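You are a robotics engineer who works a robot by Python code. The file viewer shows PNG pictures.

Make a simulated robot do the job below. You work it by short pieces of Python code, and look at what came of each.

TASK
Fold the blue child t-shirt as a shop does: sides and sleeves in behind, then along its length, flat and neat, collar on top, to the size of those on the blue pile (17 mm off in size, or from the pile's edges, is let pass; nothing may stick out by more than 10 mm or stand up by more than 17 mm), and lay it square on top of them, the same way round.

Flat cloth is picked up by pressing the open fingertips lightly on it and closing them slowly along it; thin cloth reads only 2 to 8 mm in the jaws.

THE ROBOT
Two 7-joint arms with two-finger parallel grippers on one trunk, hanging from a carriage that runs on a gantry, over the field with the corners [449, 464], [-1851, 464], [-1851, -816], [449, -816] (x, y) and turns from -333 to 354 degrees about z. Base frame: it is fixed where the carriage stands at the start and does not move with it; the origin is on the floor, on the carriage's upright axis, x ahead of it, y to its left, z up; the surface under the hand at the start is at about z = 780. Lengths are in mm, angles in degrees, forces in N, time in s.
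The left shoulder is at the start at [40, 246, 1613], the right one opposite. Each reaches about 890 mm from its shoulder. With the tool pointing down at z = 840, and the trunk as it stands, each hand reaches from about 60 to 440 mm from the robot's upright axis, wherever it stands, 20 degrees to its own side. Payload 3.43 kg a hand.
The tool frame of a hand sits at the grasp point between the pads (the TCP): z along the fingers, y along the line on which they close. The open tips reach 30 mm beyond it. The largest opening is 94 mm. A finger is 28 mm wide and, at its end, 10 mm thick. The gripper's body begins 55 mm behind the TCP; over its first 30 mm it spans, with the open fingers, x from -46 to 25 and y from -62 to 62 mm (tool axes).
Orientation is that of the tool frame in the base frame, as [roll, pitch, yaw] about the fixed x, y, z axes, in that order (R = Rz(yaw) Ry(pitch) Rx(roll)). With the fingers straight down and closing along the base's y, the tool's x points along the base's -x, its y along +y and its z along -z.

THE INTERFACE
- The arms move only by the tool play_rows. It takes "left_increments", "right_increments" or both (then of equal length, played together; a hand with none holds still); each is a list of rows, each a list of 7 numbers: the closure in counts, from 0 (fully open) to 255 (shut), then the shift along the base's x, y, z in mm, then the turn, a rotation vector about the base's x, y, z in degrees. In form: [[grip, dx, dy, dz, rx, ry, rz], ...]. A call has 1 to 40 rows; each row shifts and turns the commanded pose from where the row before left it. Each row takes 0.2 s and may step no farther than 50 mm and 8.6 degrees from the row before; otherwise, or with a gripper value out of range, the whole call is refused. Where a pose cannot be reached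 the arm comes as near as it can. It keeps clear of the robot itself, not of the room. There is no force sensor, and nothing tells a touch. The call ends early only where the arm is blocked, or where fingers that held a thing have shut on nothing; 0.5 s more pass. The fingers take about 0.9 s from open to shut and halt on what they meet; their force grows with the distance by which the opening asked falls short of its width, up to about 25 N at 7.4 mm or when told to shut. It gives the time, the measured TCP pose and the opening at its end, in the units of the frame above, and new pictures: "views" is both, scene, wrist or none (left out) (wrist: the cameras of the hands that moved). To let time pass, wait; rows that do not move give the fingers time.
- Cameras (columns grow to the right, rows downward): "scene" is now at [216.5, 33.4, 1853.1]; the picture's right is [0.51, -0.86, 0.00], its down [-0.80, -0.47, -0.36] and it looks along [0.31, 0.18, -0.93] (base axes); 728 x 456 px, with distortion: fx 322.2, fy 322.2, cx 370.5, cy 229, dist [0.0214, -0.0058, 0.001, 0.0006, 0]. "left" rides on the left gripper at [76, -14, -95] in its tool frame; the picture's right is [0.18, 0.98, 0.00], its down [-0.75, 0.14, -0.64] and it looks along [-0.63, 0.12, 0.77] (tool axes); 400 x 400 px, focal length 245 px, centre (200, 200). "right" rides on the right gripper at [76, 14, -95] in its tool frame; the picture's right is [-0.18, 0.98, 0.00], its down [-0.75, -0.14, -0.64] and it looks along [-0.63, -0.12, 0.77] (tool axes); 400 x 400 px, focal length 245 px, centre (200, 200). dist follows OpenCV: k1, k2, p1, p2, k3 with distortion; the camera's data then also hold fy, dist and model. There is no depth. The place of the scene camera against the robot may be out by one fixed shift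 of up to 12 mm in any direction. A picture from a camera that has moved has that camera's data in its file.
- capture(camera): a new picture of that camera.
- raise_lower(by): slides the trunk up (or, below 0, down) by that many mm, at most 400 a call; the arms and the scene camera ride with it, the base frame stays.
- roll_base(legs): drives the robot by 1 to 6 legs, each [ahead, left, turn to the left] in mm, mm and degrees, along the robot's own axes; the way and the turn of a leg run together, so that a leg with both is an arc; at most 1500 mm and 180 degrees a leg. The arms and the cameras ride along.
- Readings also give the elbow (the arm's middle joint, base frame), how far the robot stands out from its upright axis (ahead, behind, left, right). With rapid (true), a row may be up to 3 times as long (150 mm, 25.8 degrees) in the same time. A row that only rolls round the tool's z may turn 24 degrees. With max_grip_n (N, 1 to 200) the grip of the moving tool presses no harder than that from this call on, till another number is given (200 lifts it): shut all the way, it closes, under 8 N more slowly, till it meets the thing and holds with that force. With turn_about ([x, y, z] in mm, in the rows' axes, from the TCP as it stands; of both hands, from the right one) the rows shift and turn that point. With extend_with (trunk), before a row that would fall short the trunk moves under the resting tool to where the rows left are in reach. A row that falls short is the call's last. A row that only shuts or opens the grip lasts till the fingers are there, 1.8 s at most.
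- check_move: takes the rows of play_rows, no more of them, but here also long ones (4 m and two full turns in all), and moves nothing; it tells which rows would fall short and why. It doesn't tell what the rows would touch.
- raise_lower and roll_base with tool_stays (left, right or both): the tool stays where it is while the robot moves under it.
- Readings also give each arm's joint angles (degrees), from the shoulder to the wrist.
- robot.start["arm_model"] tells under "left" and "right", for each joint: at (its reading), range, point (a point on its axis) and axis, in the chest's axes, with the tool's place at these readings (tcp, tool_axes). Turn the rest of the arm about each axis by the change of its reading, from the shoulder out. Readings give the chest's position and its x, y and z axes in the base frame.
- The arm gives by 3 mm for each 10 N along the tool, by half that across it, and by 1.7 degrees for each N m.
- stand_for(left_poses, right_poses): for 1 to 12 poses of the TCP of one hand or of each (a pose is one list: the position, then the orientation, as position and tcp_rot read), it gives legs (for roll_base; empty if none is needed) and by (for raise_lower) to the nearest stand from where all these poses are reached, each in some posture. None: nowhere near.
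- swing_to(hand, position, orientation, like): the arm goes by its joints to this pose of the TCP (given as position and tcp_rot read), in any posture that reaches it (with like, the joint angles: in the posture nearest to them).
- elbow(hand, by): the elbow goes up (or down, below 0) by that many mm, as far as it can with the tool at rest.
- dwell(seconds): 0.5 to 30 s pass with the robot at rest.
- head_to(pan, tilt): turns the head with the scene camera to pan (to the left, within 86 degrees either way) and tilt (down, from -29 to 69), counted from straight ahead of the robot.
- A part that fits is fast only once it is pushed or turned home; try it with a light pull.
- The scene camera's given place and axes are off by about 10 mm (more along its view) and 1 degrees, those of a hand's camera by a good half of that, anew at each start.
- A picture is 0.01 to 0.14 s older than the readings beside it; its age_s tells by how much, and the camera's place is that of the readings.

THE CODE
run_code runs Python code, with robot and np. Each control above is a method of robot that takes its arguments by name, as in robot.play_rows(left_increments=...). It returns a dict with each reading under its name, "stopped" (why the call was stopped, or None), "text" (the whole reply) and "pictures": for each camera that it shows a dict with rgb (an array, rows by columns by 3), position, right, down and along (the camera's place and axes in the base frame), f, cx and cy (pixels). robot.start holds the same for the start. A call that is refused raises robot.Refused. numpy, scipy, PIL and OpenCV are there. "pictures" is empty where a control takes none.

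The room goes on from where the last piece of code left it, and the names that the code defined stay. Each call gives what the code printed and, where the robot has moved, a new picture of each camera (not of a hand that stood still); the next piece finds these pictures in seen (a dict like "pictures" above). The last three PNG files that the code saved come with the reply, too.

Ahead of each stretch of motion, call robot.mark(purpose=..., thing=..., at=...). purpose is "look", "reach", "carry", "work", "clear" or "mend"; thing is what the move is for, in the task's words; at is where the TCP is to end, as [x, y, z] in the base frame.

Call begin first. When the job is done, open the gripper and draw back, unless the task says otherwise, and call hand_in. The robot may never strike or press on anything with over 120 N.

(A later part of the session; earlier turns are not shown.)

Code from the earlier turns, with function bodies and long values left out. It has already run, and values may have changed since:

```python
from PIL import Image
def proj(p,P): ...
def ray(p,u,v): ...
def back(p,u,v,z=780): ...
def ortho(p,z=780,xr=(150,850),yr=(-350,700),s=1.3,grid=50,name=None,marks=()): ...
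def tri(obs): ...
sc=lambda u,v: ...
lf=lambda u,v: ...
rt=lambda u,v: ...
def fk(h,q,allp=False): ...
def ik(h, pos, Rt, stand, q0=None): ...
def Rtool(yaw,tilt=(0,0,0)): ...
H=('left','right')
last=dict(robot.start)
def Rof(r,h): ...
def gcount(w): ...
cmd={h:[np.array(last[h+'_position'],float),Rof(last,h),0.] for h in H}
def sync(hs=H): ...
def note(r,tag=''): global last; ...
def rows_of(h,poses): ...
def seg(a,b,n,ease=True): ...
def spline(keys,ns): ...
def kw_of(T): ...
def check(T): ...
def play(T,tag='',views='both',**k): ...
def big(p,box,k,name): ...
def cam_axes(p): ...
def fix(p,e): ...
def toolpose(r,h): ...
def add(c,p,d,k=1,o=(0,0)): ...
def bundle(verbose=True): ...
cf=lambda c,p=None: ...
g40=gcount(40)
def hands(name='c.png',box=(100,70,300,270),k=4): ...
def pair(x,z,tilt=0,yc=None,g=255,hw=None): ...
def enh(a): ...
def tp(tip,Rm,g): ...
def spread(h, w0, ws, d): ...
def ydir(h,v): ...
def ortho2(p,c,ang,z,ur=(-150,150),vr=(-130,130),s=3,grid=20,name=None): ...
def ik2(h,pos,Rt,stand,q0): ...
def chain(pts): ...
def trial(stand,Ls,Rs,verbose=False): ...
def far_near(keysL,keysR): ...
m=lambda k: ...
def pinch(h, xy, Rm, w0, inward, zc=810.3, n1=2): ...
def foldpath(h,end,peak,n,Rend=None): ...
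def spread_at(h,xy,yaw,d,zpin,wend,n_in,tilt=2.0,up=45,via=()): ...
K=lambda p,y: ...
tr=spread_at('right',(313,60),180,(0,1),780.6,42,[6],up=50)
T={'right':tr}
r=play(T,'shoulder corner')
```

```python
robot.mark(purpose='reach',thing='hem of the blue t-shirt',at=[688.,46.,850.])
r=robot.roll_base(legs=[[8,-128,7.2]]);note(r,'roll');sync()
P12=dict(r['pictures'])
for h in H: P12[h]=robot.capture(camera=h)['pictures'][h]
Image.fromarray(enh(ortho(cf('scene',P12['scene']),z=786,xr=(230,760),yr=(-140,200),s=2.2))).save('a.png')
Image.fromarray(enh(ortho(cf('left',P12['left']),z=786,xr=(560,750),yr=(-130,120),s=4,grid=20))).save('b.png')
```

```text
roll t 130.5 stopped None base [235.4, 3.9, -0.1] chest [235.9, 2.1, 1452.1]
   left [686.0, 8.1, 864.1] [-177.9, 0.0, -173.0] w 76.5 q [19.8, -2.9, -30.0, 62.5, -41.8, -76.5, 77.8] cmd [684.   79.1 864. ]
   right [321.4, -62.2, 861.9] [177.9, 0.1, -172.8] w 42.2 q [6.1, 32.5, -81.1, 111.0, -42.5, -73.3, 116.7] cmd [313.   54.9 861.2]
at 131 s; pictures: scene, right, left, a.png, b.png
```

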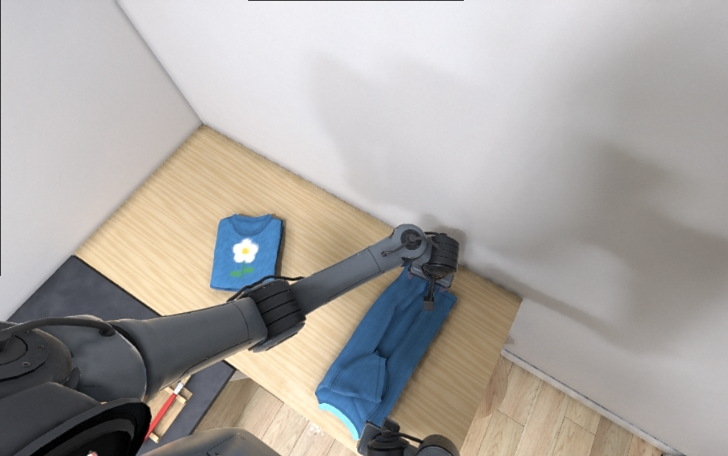

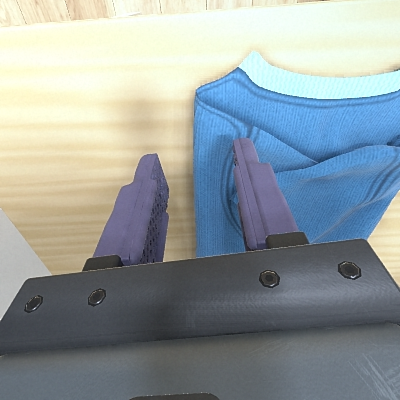

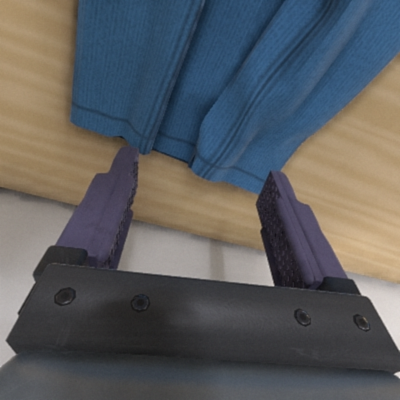

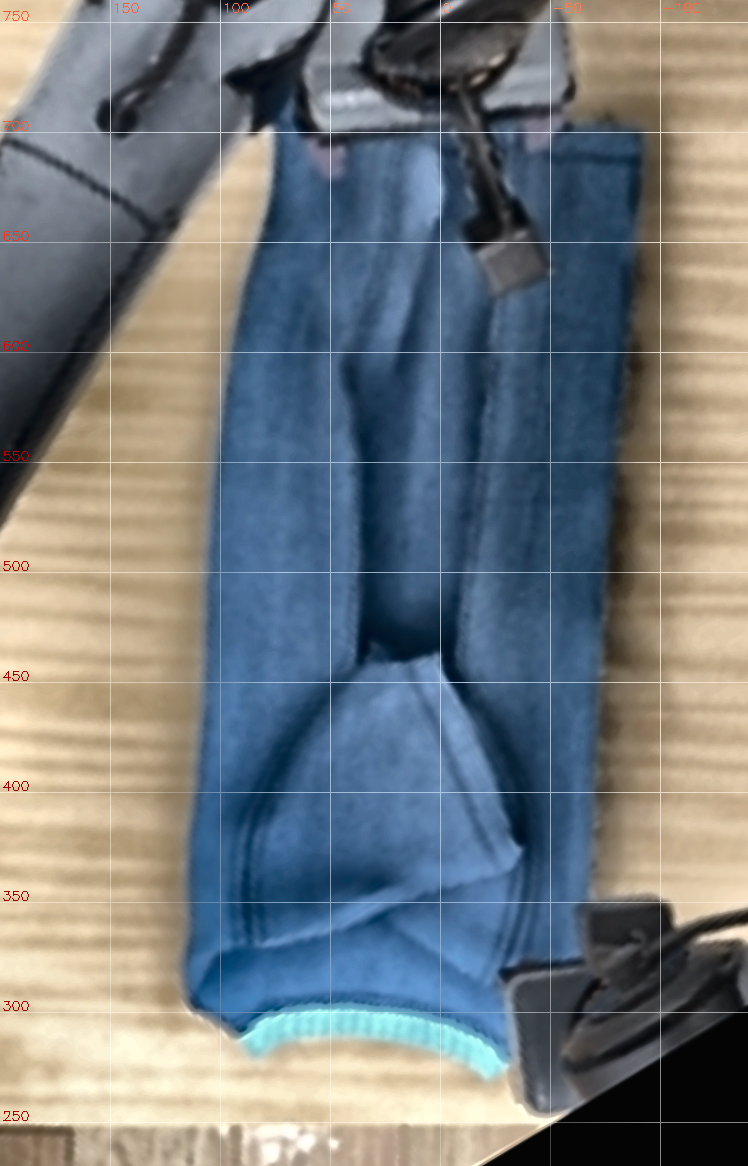

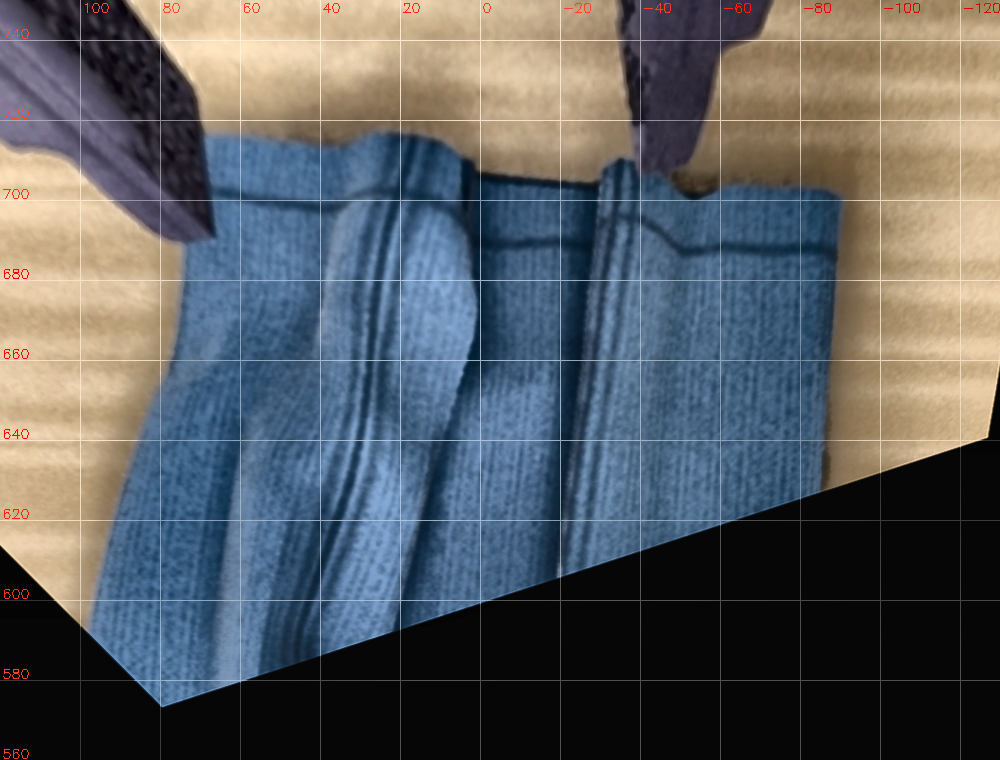

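```python
SA=-4.0
su=np.array([np.cos(np.radians(SA)),np.sin(np.radians(SA))]);sv=np.array([-su[1],su[0]])
RH={'left':Rtool(90+SA),'right':Rtool(-90+SA)}
GH={'left':np.array([714.5,54.])-25*su,'right':np.array([702.5,-70.])-25*su}
print(GH)
T={'left':spline([tuple(cmd['left']),(np.r_[GH['left']+[-2,14],866],Rtool(130),g40),(np.r_[GH['left'],850],RH['left'],g40)],[7,6]),
   'right':spline([tuple(cmd['right']),(np.array([490,-110,875.]),Rtool(225),g40),(np.r_[GH['right'],850],RH['right'],g40)],[6,7])}
check(T)
T2={h:T[h]+[(np.r_[GH[h],812],RH[h],255)]+[(np.r_[GH[h]+d*su+(17*sv if h=='left' else 0),z],RH[h],255) for d,z in ((-20,814),(-180,935),(-345,830),(-400,820))] for h in H}
check(T2)
```

```text
{'left': array([689.56089874,  55.74391184]), 'right': array([677.56089874, -68.25608816])}
left_increments 13 max step 14.3 8.1
right_increments 13 max step 31.9 6.3
every row is in reach
left_increments 18 max step 200.6 8.1
right_increments 18 max step 200.6 6.3
every row is in reach
at 131 s; pictures: scene
```

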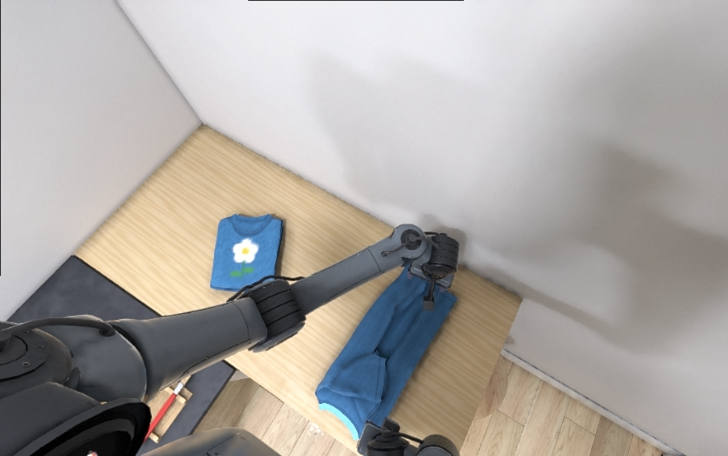

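```python
robot.mark(purpose='reach',thing='hem of the blue t-shirt',at=[689.6,55.7,850.])
r=play(T,'hover hem 2')
P13=dict(r['pictures'])
a=ortho(cf('left',P13['left']),z=786,xr=(600,750),yr=(-20,130),s=4,grid=20,marks=[GH['left'],GH['left']+20*su])
b=ortho(cf('right',P13['right']),z=786,xr=(600,750),yr=(-140,10),s=4,grid=20,marks=[GH['right'],GH['right']+20*su])
Image.fromarray(enh(np.hstack([a,b]))).save('b.png')
big(P13['scene'],(300,180,540,450),4,'a.png')
```

```text
hover hem 2 t 133.8 stopped None base [235.4, 3.5, -0.1] chest [236.0, 2.0, 1452.1]
   left [690.3, 55.9, 850.3] [179.9, -0.1, 86.3] w 39.7 q [34.5, 7.3, -53.5, 55.4, -63.7, -54.8, 11.6] cmd [689.6  55.7 850. ]
   right [677.9, -67.9, 850.3] [-179.9, -0.1, -94.0] w 39.2 q [42.2, 12.3, -72.1, 60.0, -65.4, -40.9, 34.4] cmd [677.6 -68.3 850. ]
at 134 s; pictures: scene, right, left, b.png, a.png
```

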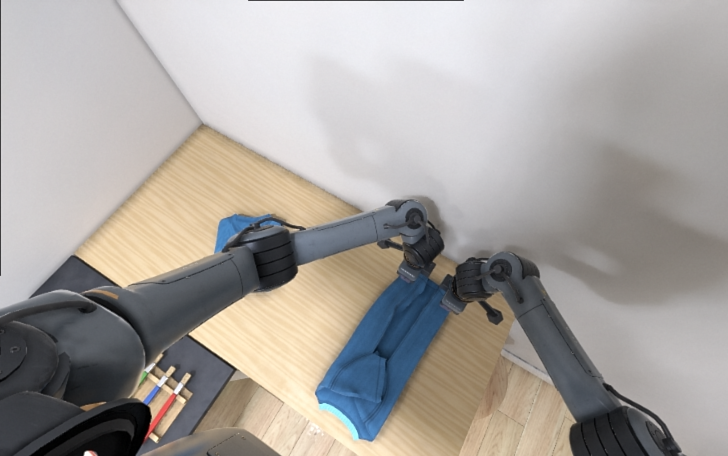

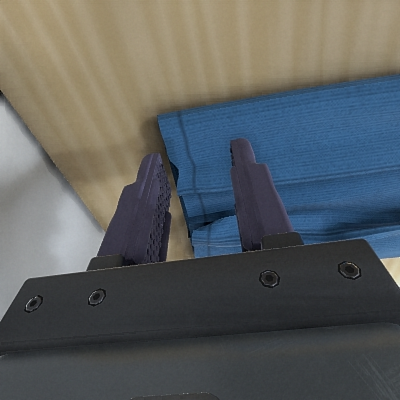

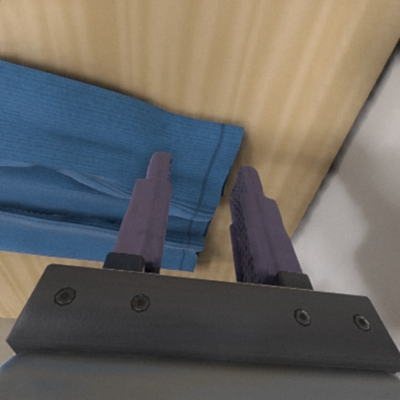

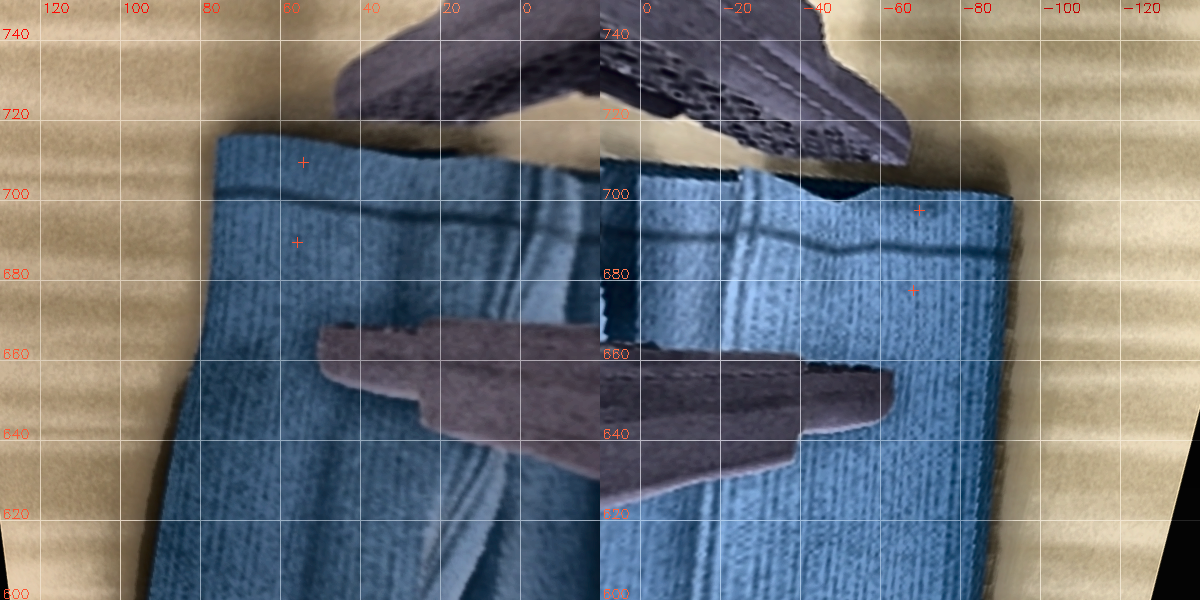

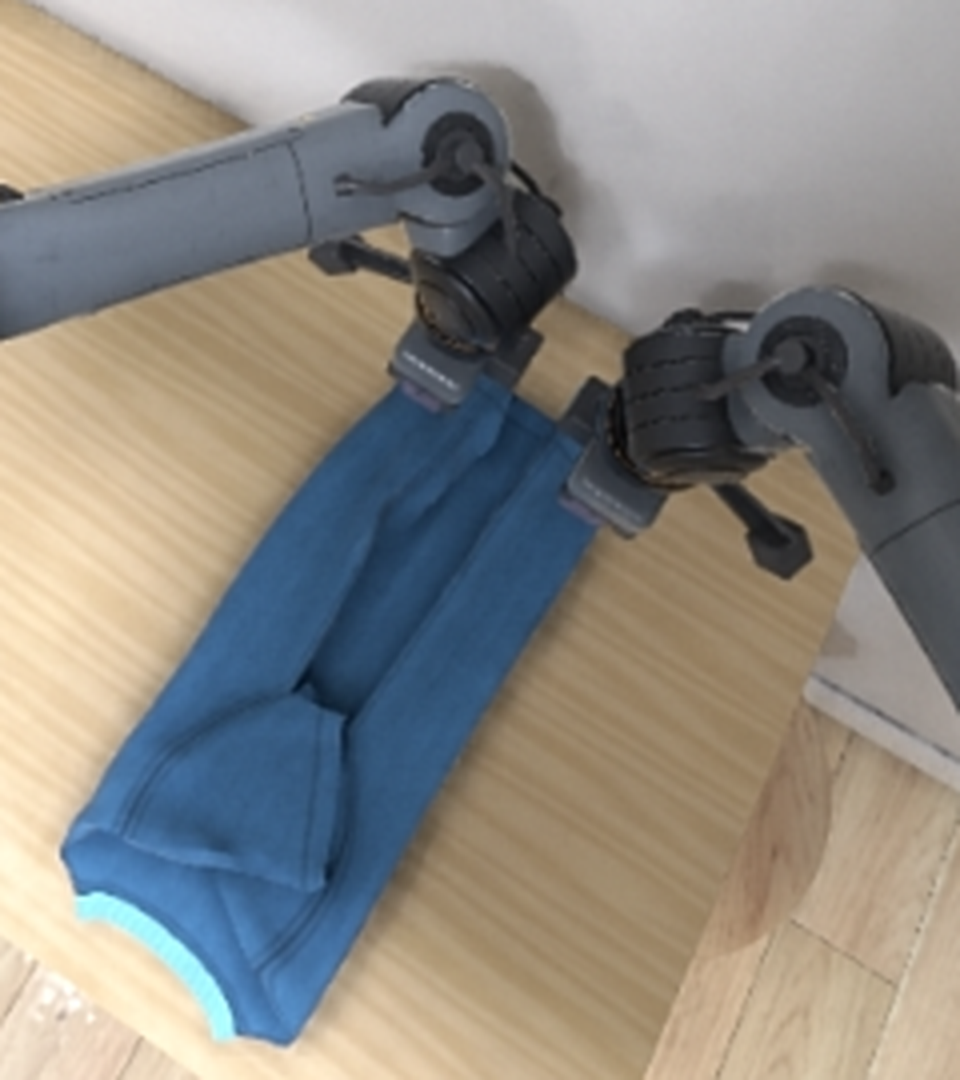

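```python
GH={'left':np.array([689.5,57.5]),'right':np.array([677.,-70.])}
T={}
for h in H:
    tr=spline([tuple(cmd[h]),(np.r_[GH[h],823],RH[h],g40),(np.r_[GH[h],812.6],RH[h],g40)],[2,2])
    d=(16*sv if h=='left' else 0*sv)
    tr+=[(tr[-1][0]+[0,0,-0.01],RH[h],g40)]+seg(tr[-1],(np.r_[GH[h]+d,812.6],RH[h],g40),4)
    T[h]=tr
check(T)
robot.mark(purpose='mend',thing='pleat in the hem of the blue t-shirt',at=[690.6,73.5,814.])
r=play(T,'stretch hem')
Image.fromarray(enh(ortho(cf('scene',r['pictures']['scene']),z=786,xr=(230,760),yr=(-140,200),s=2.2))).save('a.png');hands(box=(0,0,400,270),k=2)
```

```text
left_increments 9 max step 16.1 0.0
right_increments 9 max step 16.1 0.0
every row is in reach
stretch hem t 135.9 stopped None base [235.4, 3.5, -0.1] chest [236.1, 1.7, 1452.2]
   left [691.7, 70.8, 814.2] [179.9, 0.2, 86.3] w 39.7 q [34.5, 7.5, -56.9, 49.2, -55.3, -49.4, 4.5] cmd [690.6  73.5 812.6]
   right [677.5, -69.8, 814.6] [-179.9, 0.0, -93.9] w 39.0 q [41.1, 9.8, -74.5, 52.2, -58.2, -38.2, 27.9] cmd [677.  -70.  812.6]
at 136 s; pictures: scene, right, left, a.png, c.png
```

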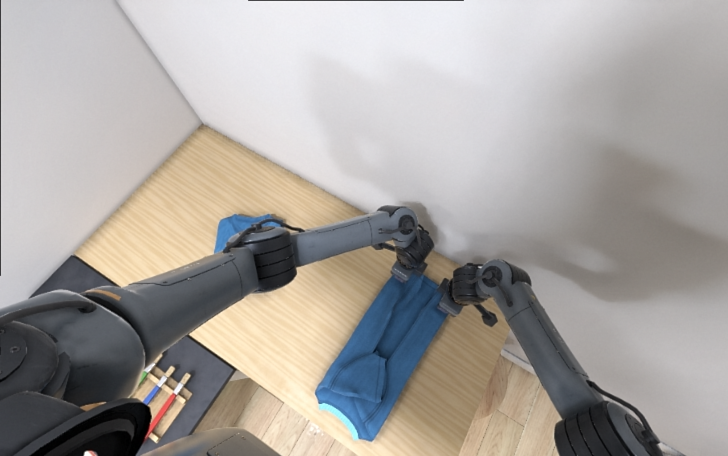

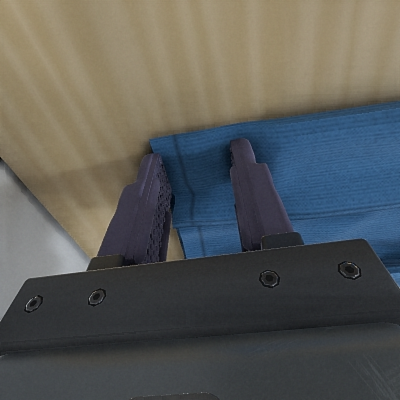

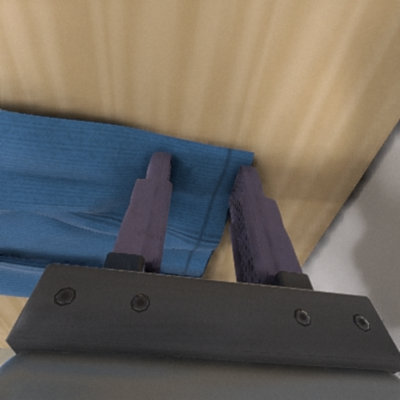

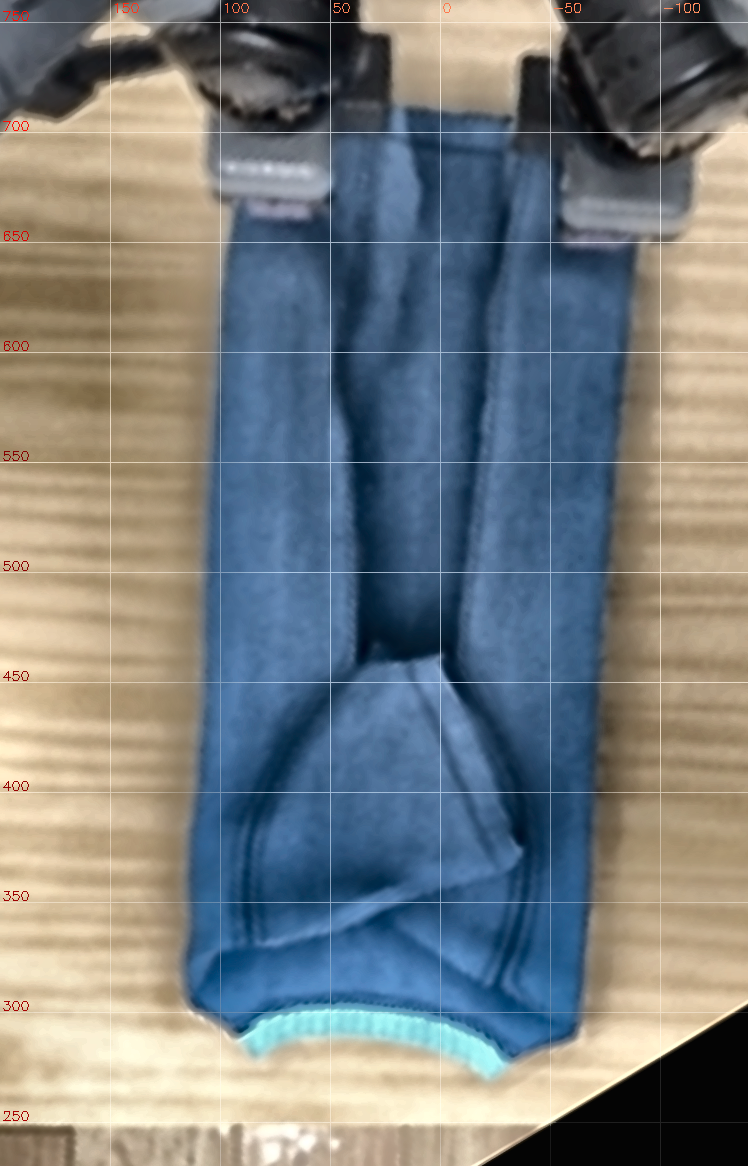

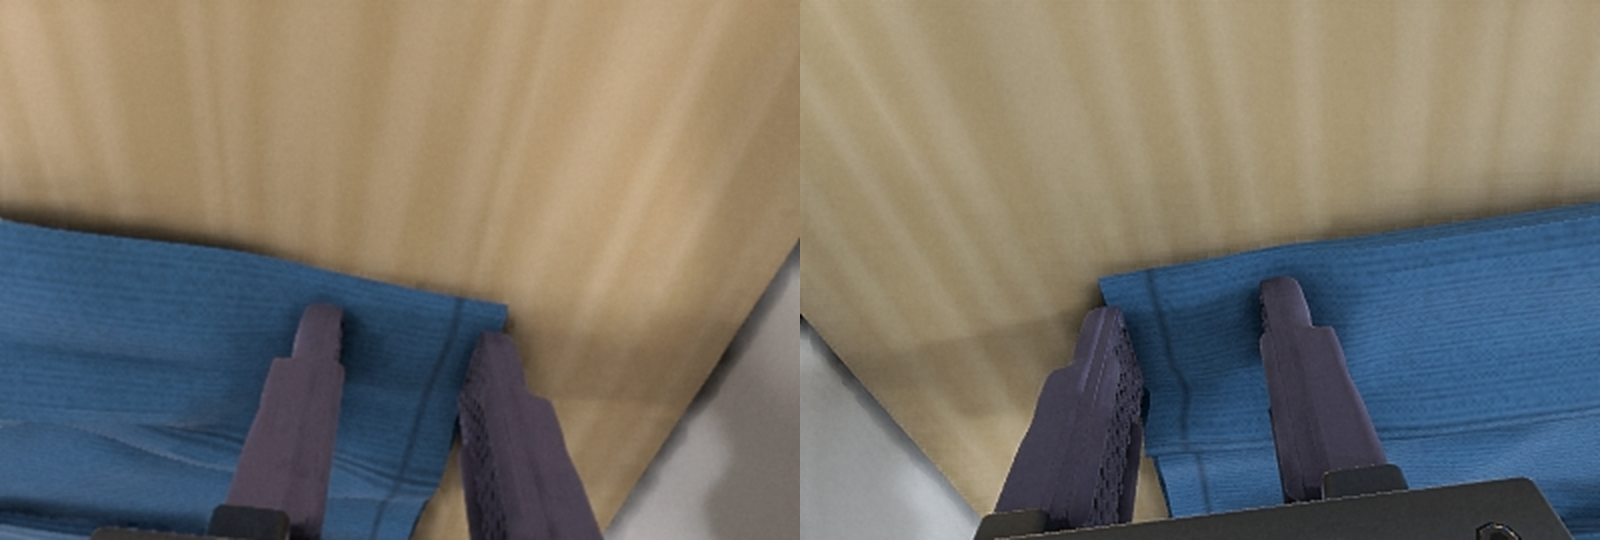

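```python
T={}
for h in H:
    p,Rm,_=cmd[h];p=p+([0,-1.8,0] if h=='left' else [0,0,0]);d=np.r_[-su,0];prev=40;tr=[]
    for w in (33,26,19,13,0):
        tr.append((p+d*(40-prev)/2+d*0.3+[0,0,-0.3],Rm,gcount(w)));prev=w
    tr+=[(p+d*16+[0,0,-0.3],Rm,255)]*2
    T[h]=tr
check(T)
robot.mark(purpose='reach',thing='hem of the blue t-shirt',at=[674.6,72.8,814.])
r=play(T,'pinch hem 2')
Image.fromarray(enh(ortho(cf('scene',r['pictures']['scene']),z=786,xr=(230,760),yr=(-140,200),s=2.2))).save('a.png');hands()
```

```text
left_increments 7 max step 3.5 0.0
right_increments 7 max step 3.5 0.0
every row is in reach
pinch hem 2 t 137.7 stopped None base [235.4, 3.5, -0.1] chest [236.7, 1.8, 1452.2]
   left [677.7, 71.5, 814.6] [179.9, 0.0, 86.2] w 5.1 q [32.6, 9.0, -56.9, 53.5, -56.4, -51.0, 6.6] cmd [674.7  72.8 812.3]
   right [664.3, -68.3, 814.7] [-179.6, -0.1, -93.9] w 4.5 q [39.8, 11.3, -74.7, 56.2, -58.4, -40.0, 29.9] cmd [661.  -68.9 812.3]
at 138 s; pictures: scene, right, left, a.png, c.png
```

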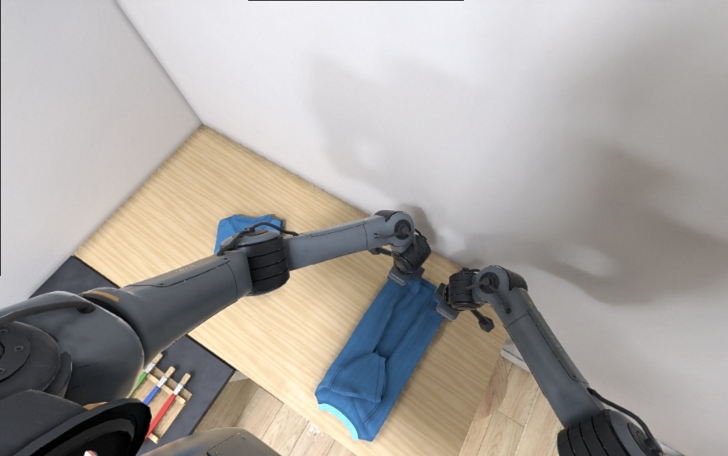

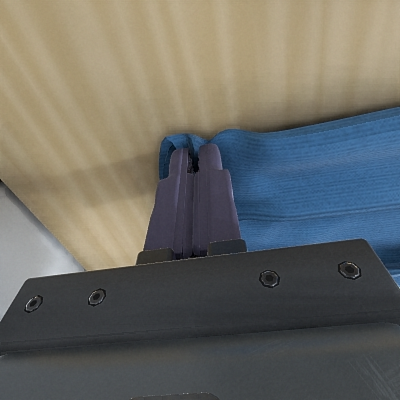

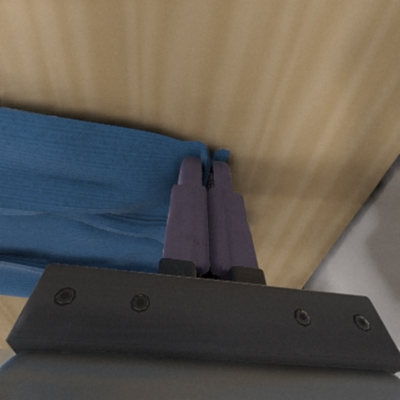

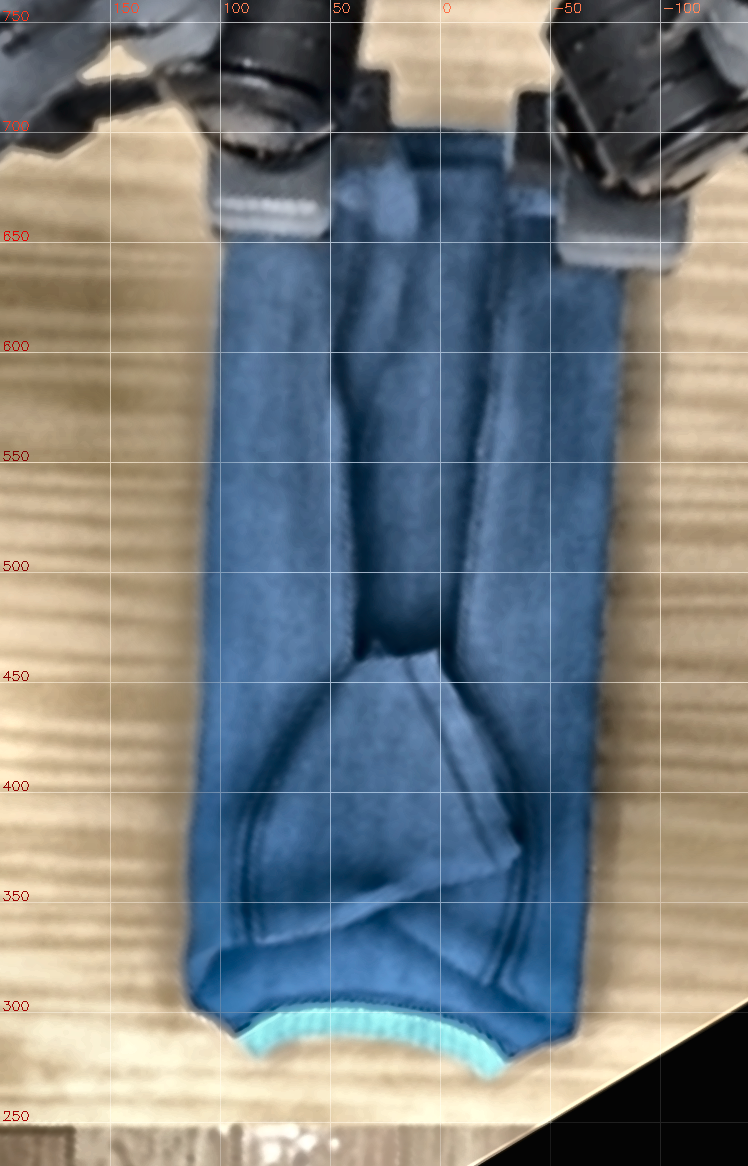

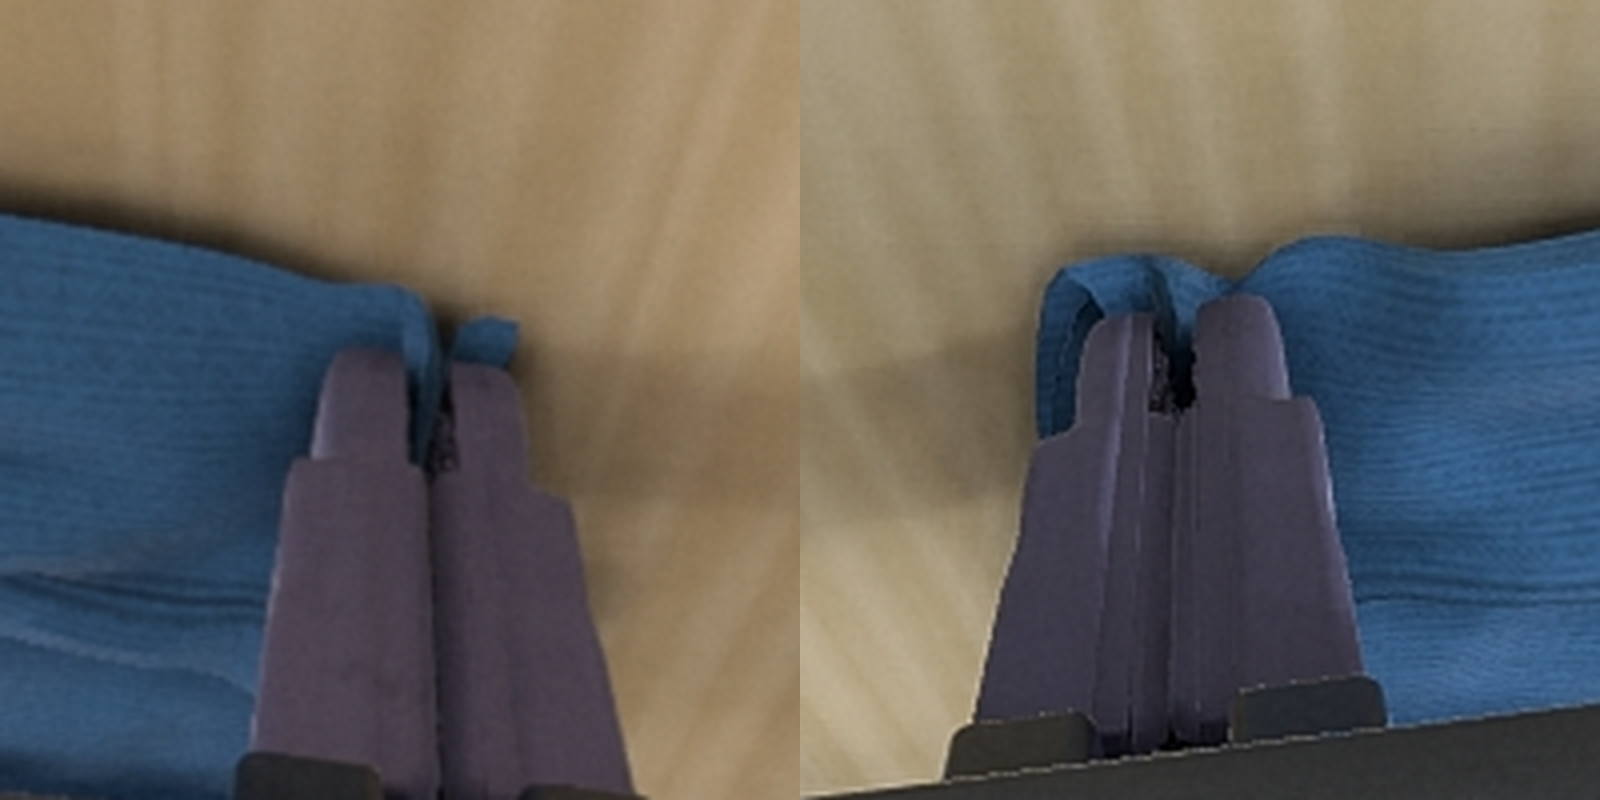

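```python
sync()
T={}
for h,tot in (('left',322),('right',316)):
    p0=cmd[h][0].copy();k=[(p0,RH[h],255)]
    for f,hh in ((0.06,30),(0.2,72),(0.46,128),(0.68,92),(0.87,50),(1,27)):
        k.append((np.r_[p0[:2]-su*tot*f,810+hh],RH[h],255))
    T[h]=spline(k,[3,3,5,4,4,4])
check(T)
robot.mark(purpose='work',thing='fold the blue t-shirt along its length',at=[float(v) for v in T['left'][-1][0]])
r=play(T,'fold length')
Image.fromarray(enh(ortho(cf('scene',r['pictures']['scene']),z=795,xr=(200,600),yr=(-140,200),s=2.6))).save('a.png');hands(box=(0,0,400,270),k=2)
```

```text
left_increments 23 max step 22.2 0.2
right_increments 23 max step 22.0 0.4
every row is in reach
fold length t 142.8 stopped None base [235.4, 3.5, -0.1] chest [236.1, 1.9, 1452.4]
   left [353.3, 94.8, 834.6] [179.9, 0.0, 85.7] w 5.0 q [35.5, 27.1, -111.2, 105.4, -50.0, -57.9, 61.7] cmd [356.5  94.  837. ]
   right [345.4, -47.0, 834.5] [179.8, 0.0, -93.9] w 4.3 q [38.1, 16.5, -114.8, 100.8, -56.4, -55.6, 81.9] cmd [349.1 -46.3 837. ]
at 143 s; pictures: scene, right, left, a.png, c.png
```

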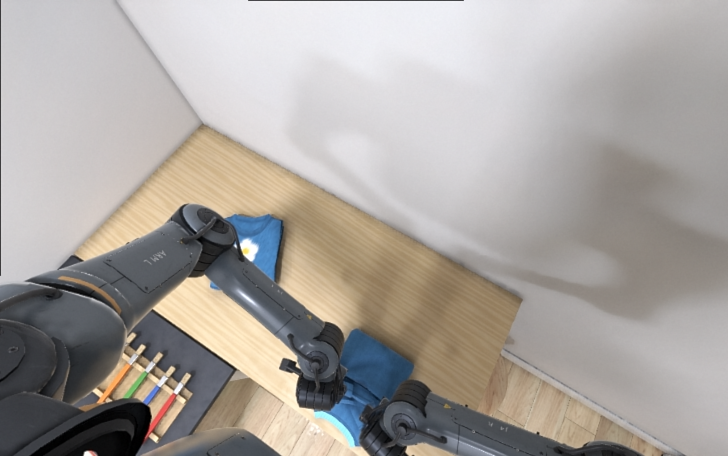

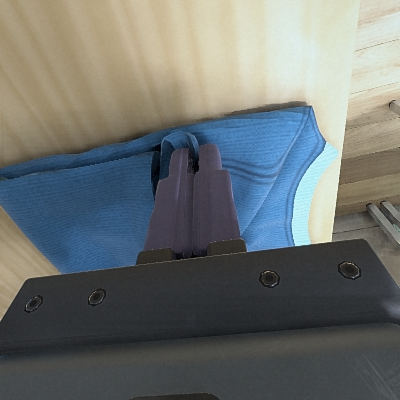

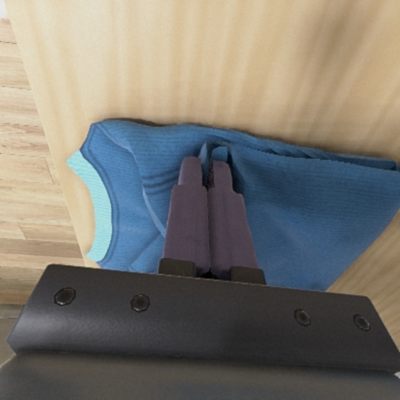

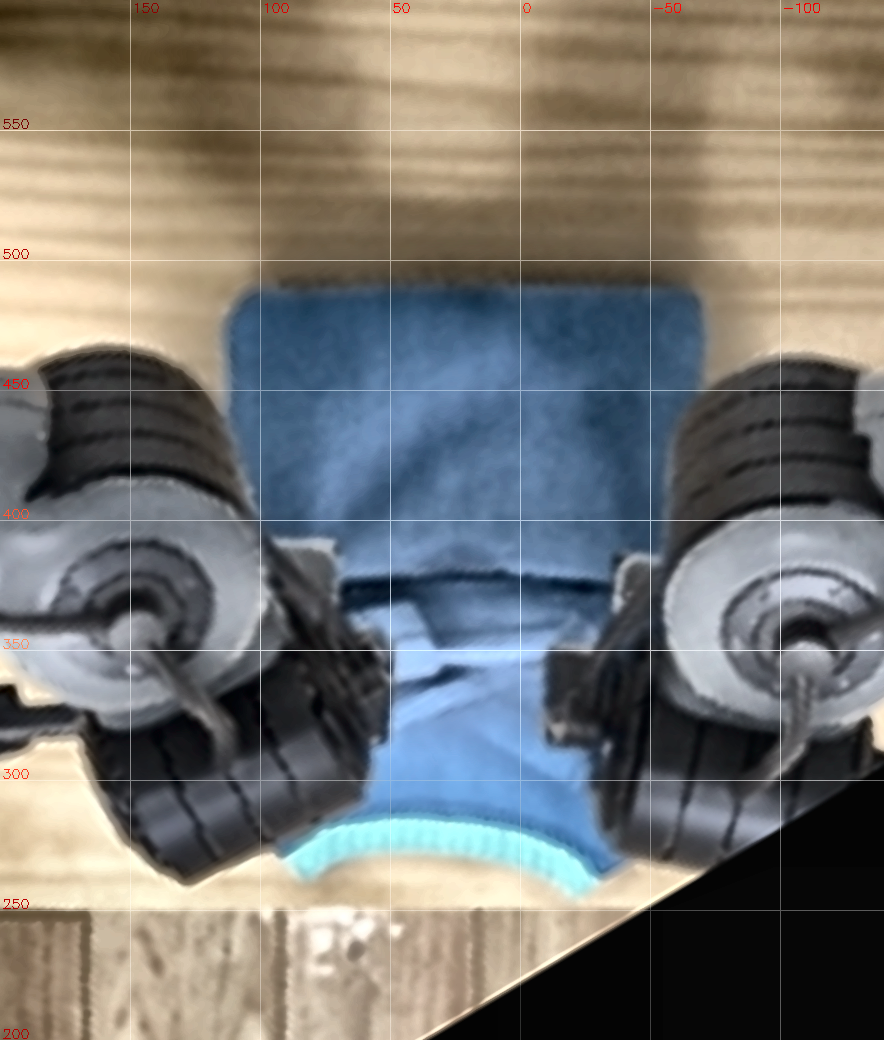

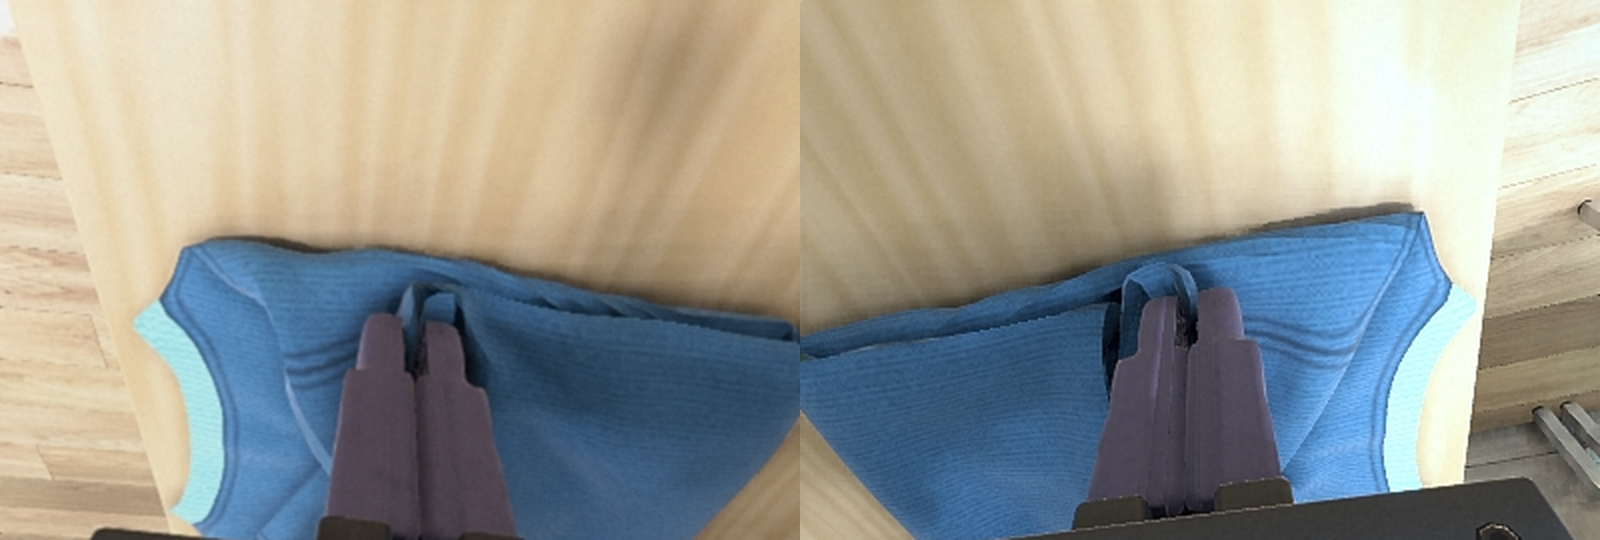

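```python
sync()
P14=dict(last['pictures'])
def bigE(p,box,k): return enh(np.array(Image.fromarray(p['rgb']).crop(box).resize(((box[2]-box[0])*k,(box[3]-box[1])*k),Image.LANCZOS)))
Image.fromarray(bigE(P14['left'],(130,105,400,275),5)).save('a.png')
Image.fromarray(bigE(P14['right'],(0,105,270,275),5)).save('b.png')
Image.fromarray(bigE(P14['scene'],(305,320,425,450),8)).save('c.png')
```

```text
at 143 s; pictures: a.png, b.png, c.png
```

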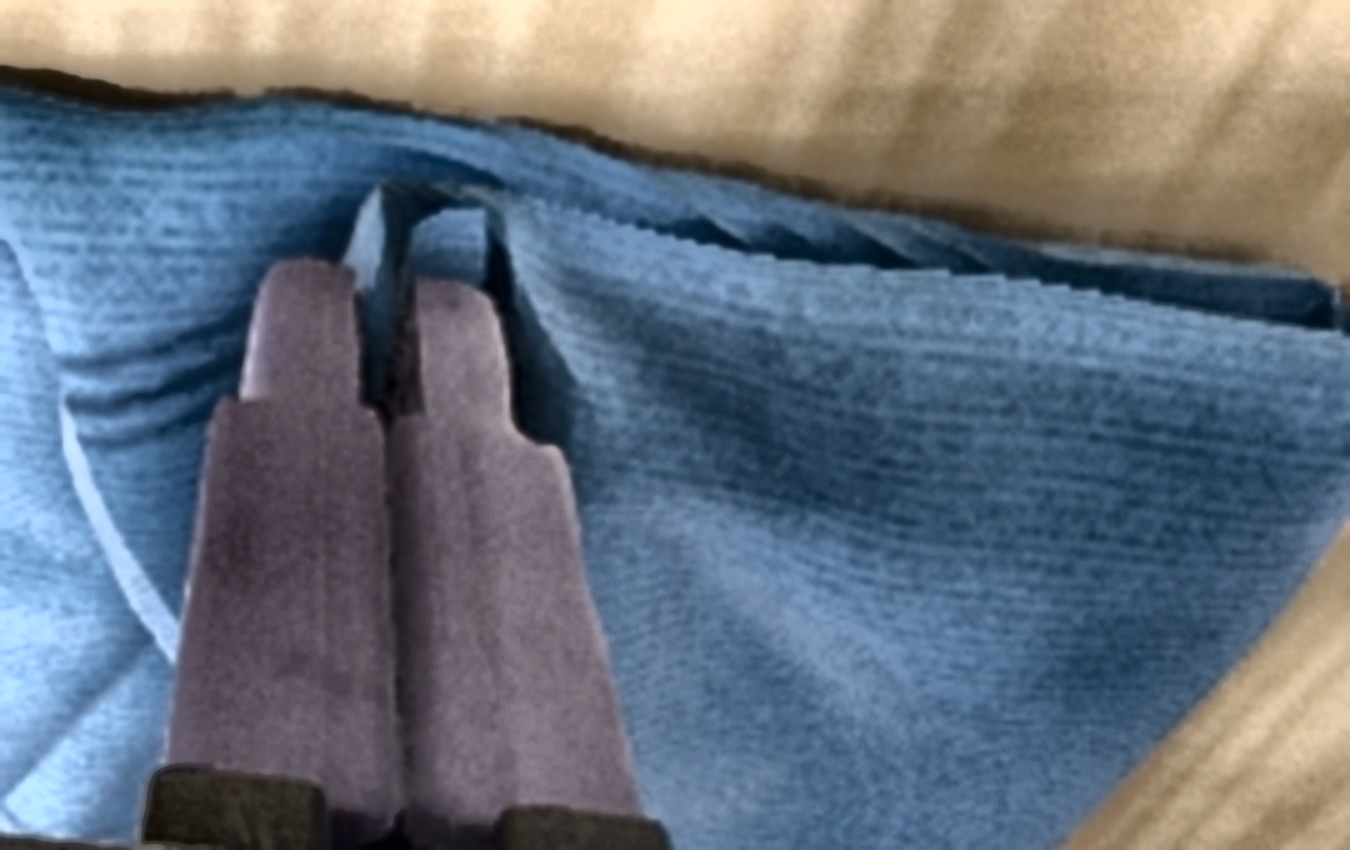

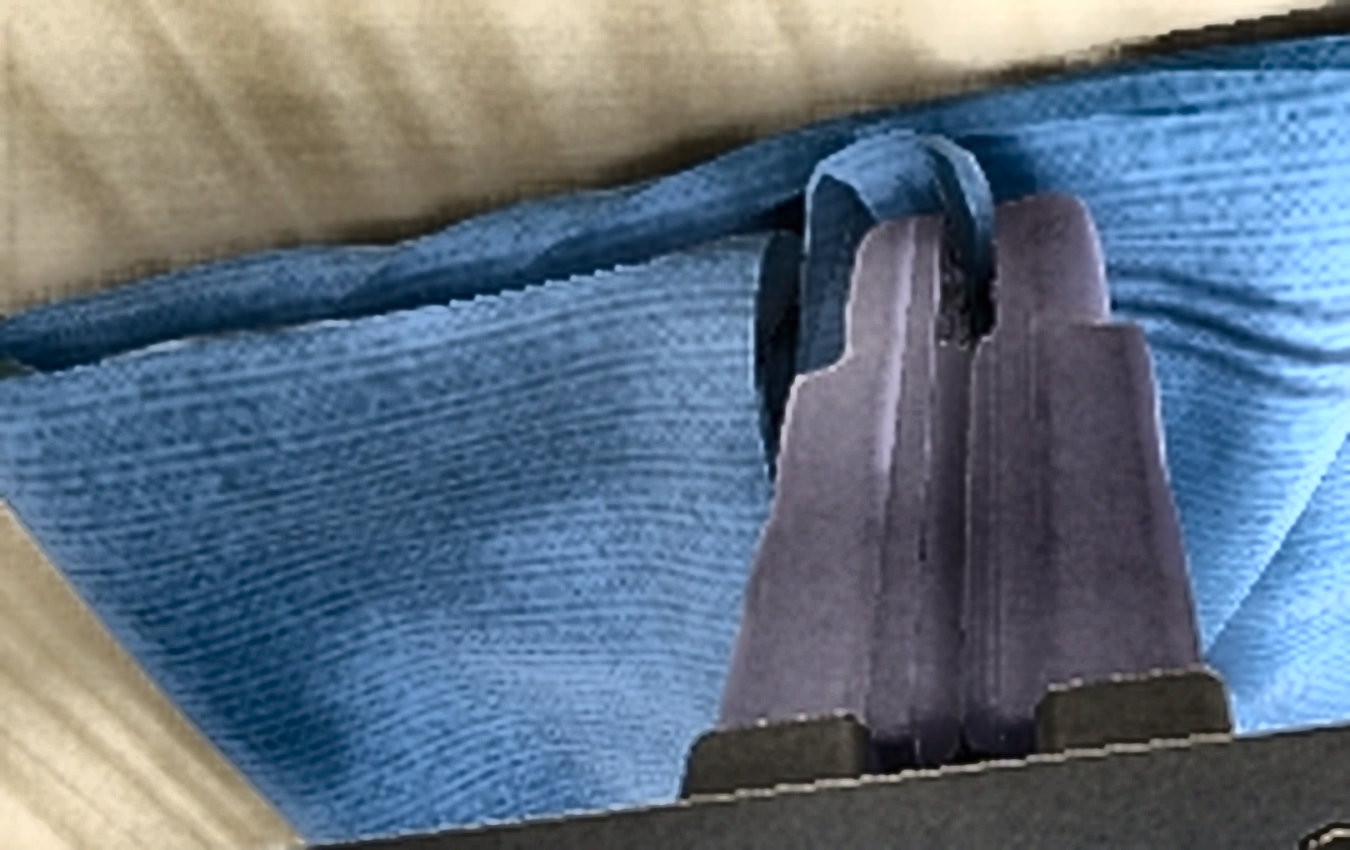

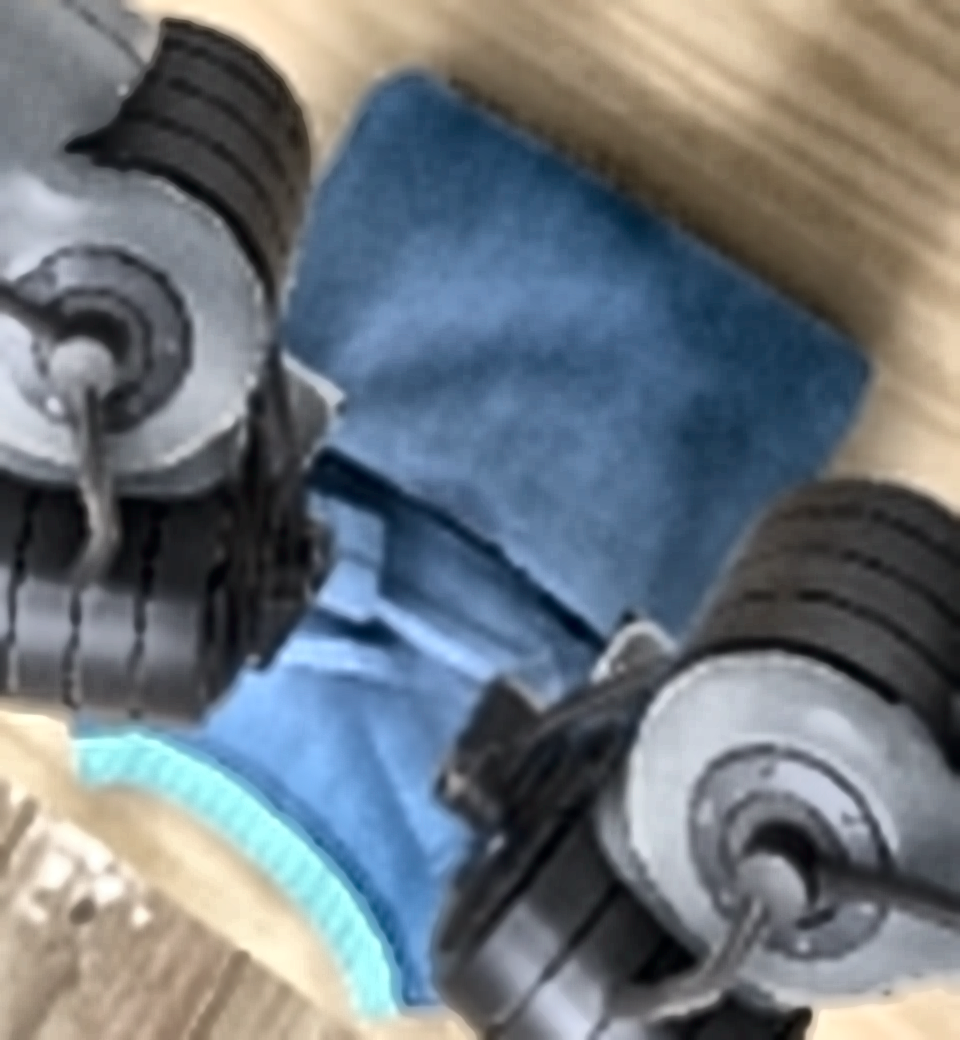

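```python
su2=np.array([np.cos(np.radians(-2.5)),np.sin(np.radians(-2.5))])
T={}
for h,tot in (('left',27),('right',24)):
    p0=cmd[h][0].copy()
    T[h]=spline([(p0,RH[h],255),(np.r_[p0[:2]-su2*2,862],RH[h],255),(np.r_[p0[:2]-su2*(tot-9),876],RH[h],255),(np.r_[p0[:2]-su2*(tot-2),856],RH[h],255),(np.r_[p0[:2]-su2*tot,834],RH[h],255)],[2,2,2,3])
check(T)
robot.mark(purpose='work',thing='fold the blue t-shirt along its length',at=[float(v) for v in T['left'][-1][0]])
r=play(T,'fold length 2')
Image.fromarray(enh(ortho(cf('scene',r['pictures']['scene']),z=790,xr=(200,600),yr=(-140,200),s=2.6))).save('a.png')
a=ortho(cf('left',r['pictures']['left']),z=784,xr=(220,520),yr=(0,160),s=3,grid=20)
b=ortho(cf('right',r['pictures']['right']),z=784,xr=(220,520),yr=(-110,50),s=3,grid=20)
Image.fromarray(enh(np.hstack([a,b]))).save('b.png')
```

```text
left_increments 9 max step 15.7 0.3
right_increments 9 max step 15.7 0.2
every row is in reach
fold length 2 t 145.0 stopped None base [235.4, 3.5, -0.1] chest [235.9, 1.9, 1452.7]
   left [325.8, 95.8, 834.3] [180.0, 0.0, 86.2] w 5.0 q [33.7, 27.0, -113.4, 106.6, -47.1, -60.7, 61.9] cmd [326.3  96.  834. ]
   right [321.3, -45.4, 834.4] [179.7, 0.0, -93.8] w 4.3 q [36.3, 15.7, -116.2, 101.4, -56.1, -57.9, 83.4] cmd [321.4 -46.  834. ]
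at 145 s; pictures: scene, right, left, a.png, b.png
```

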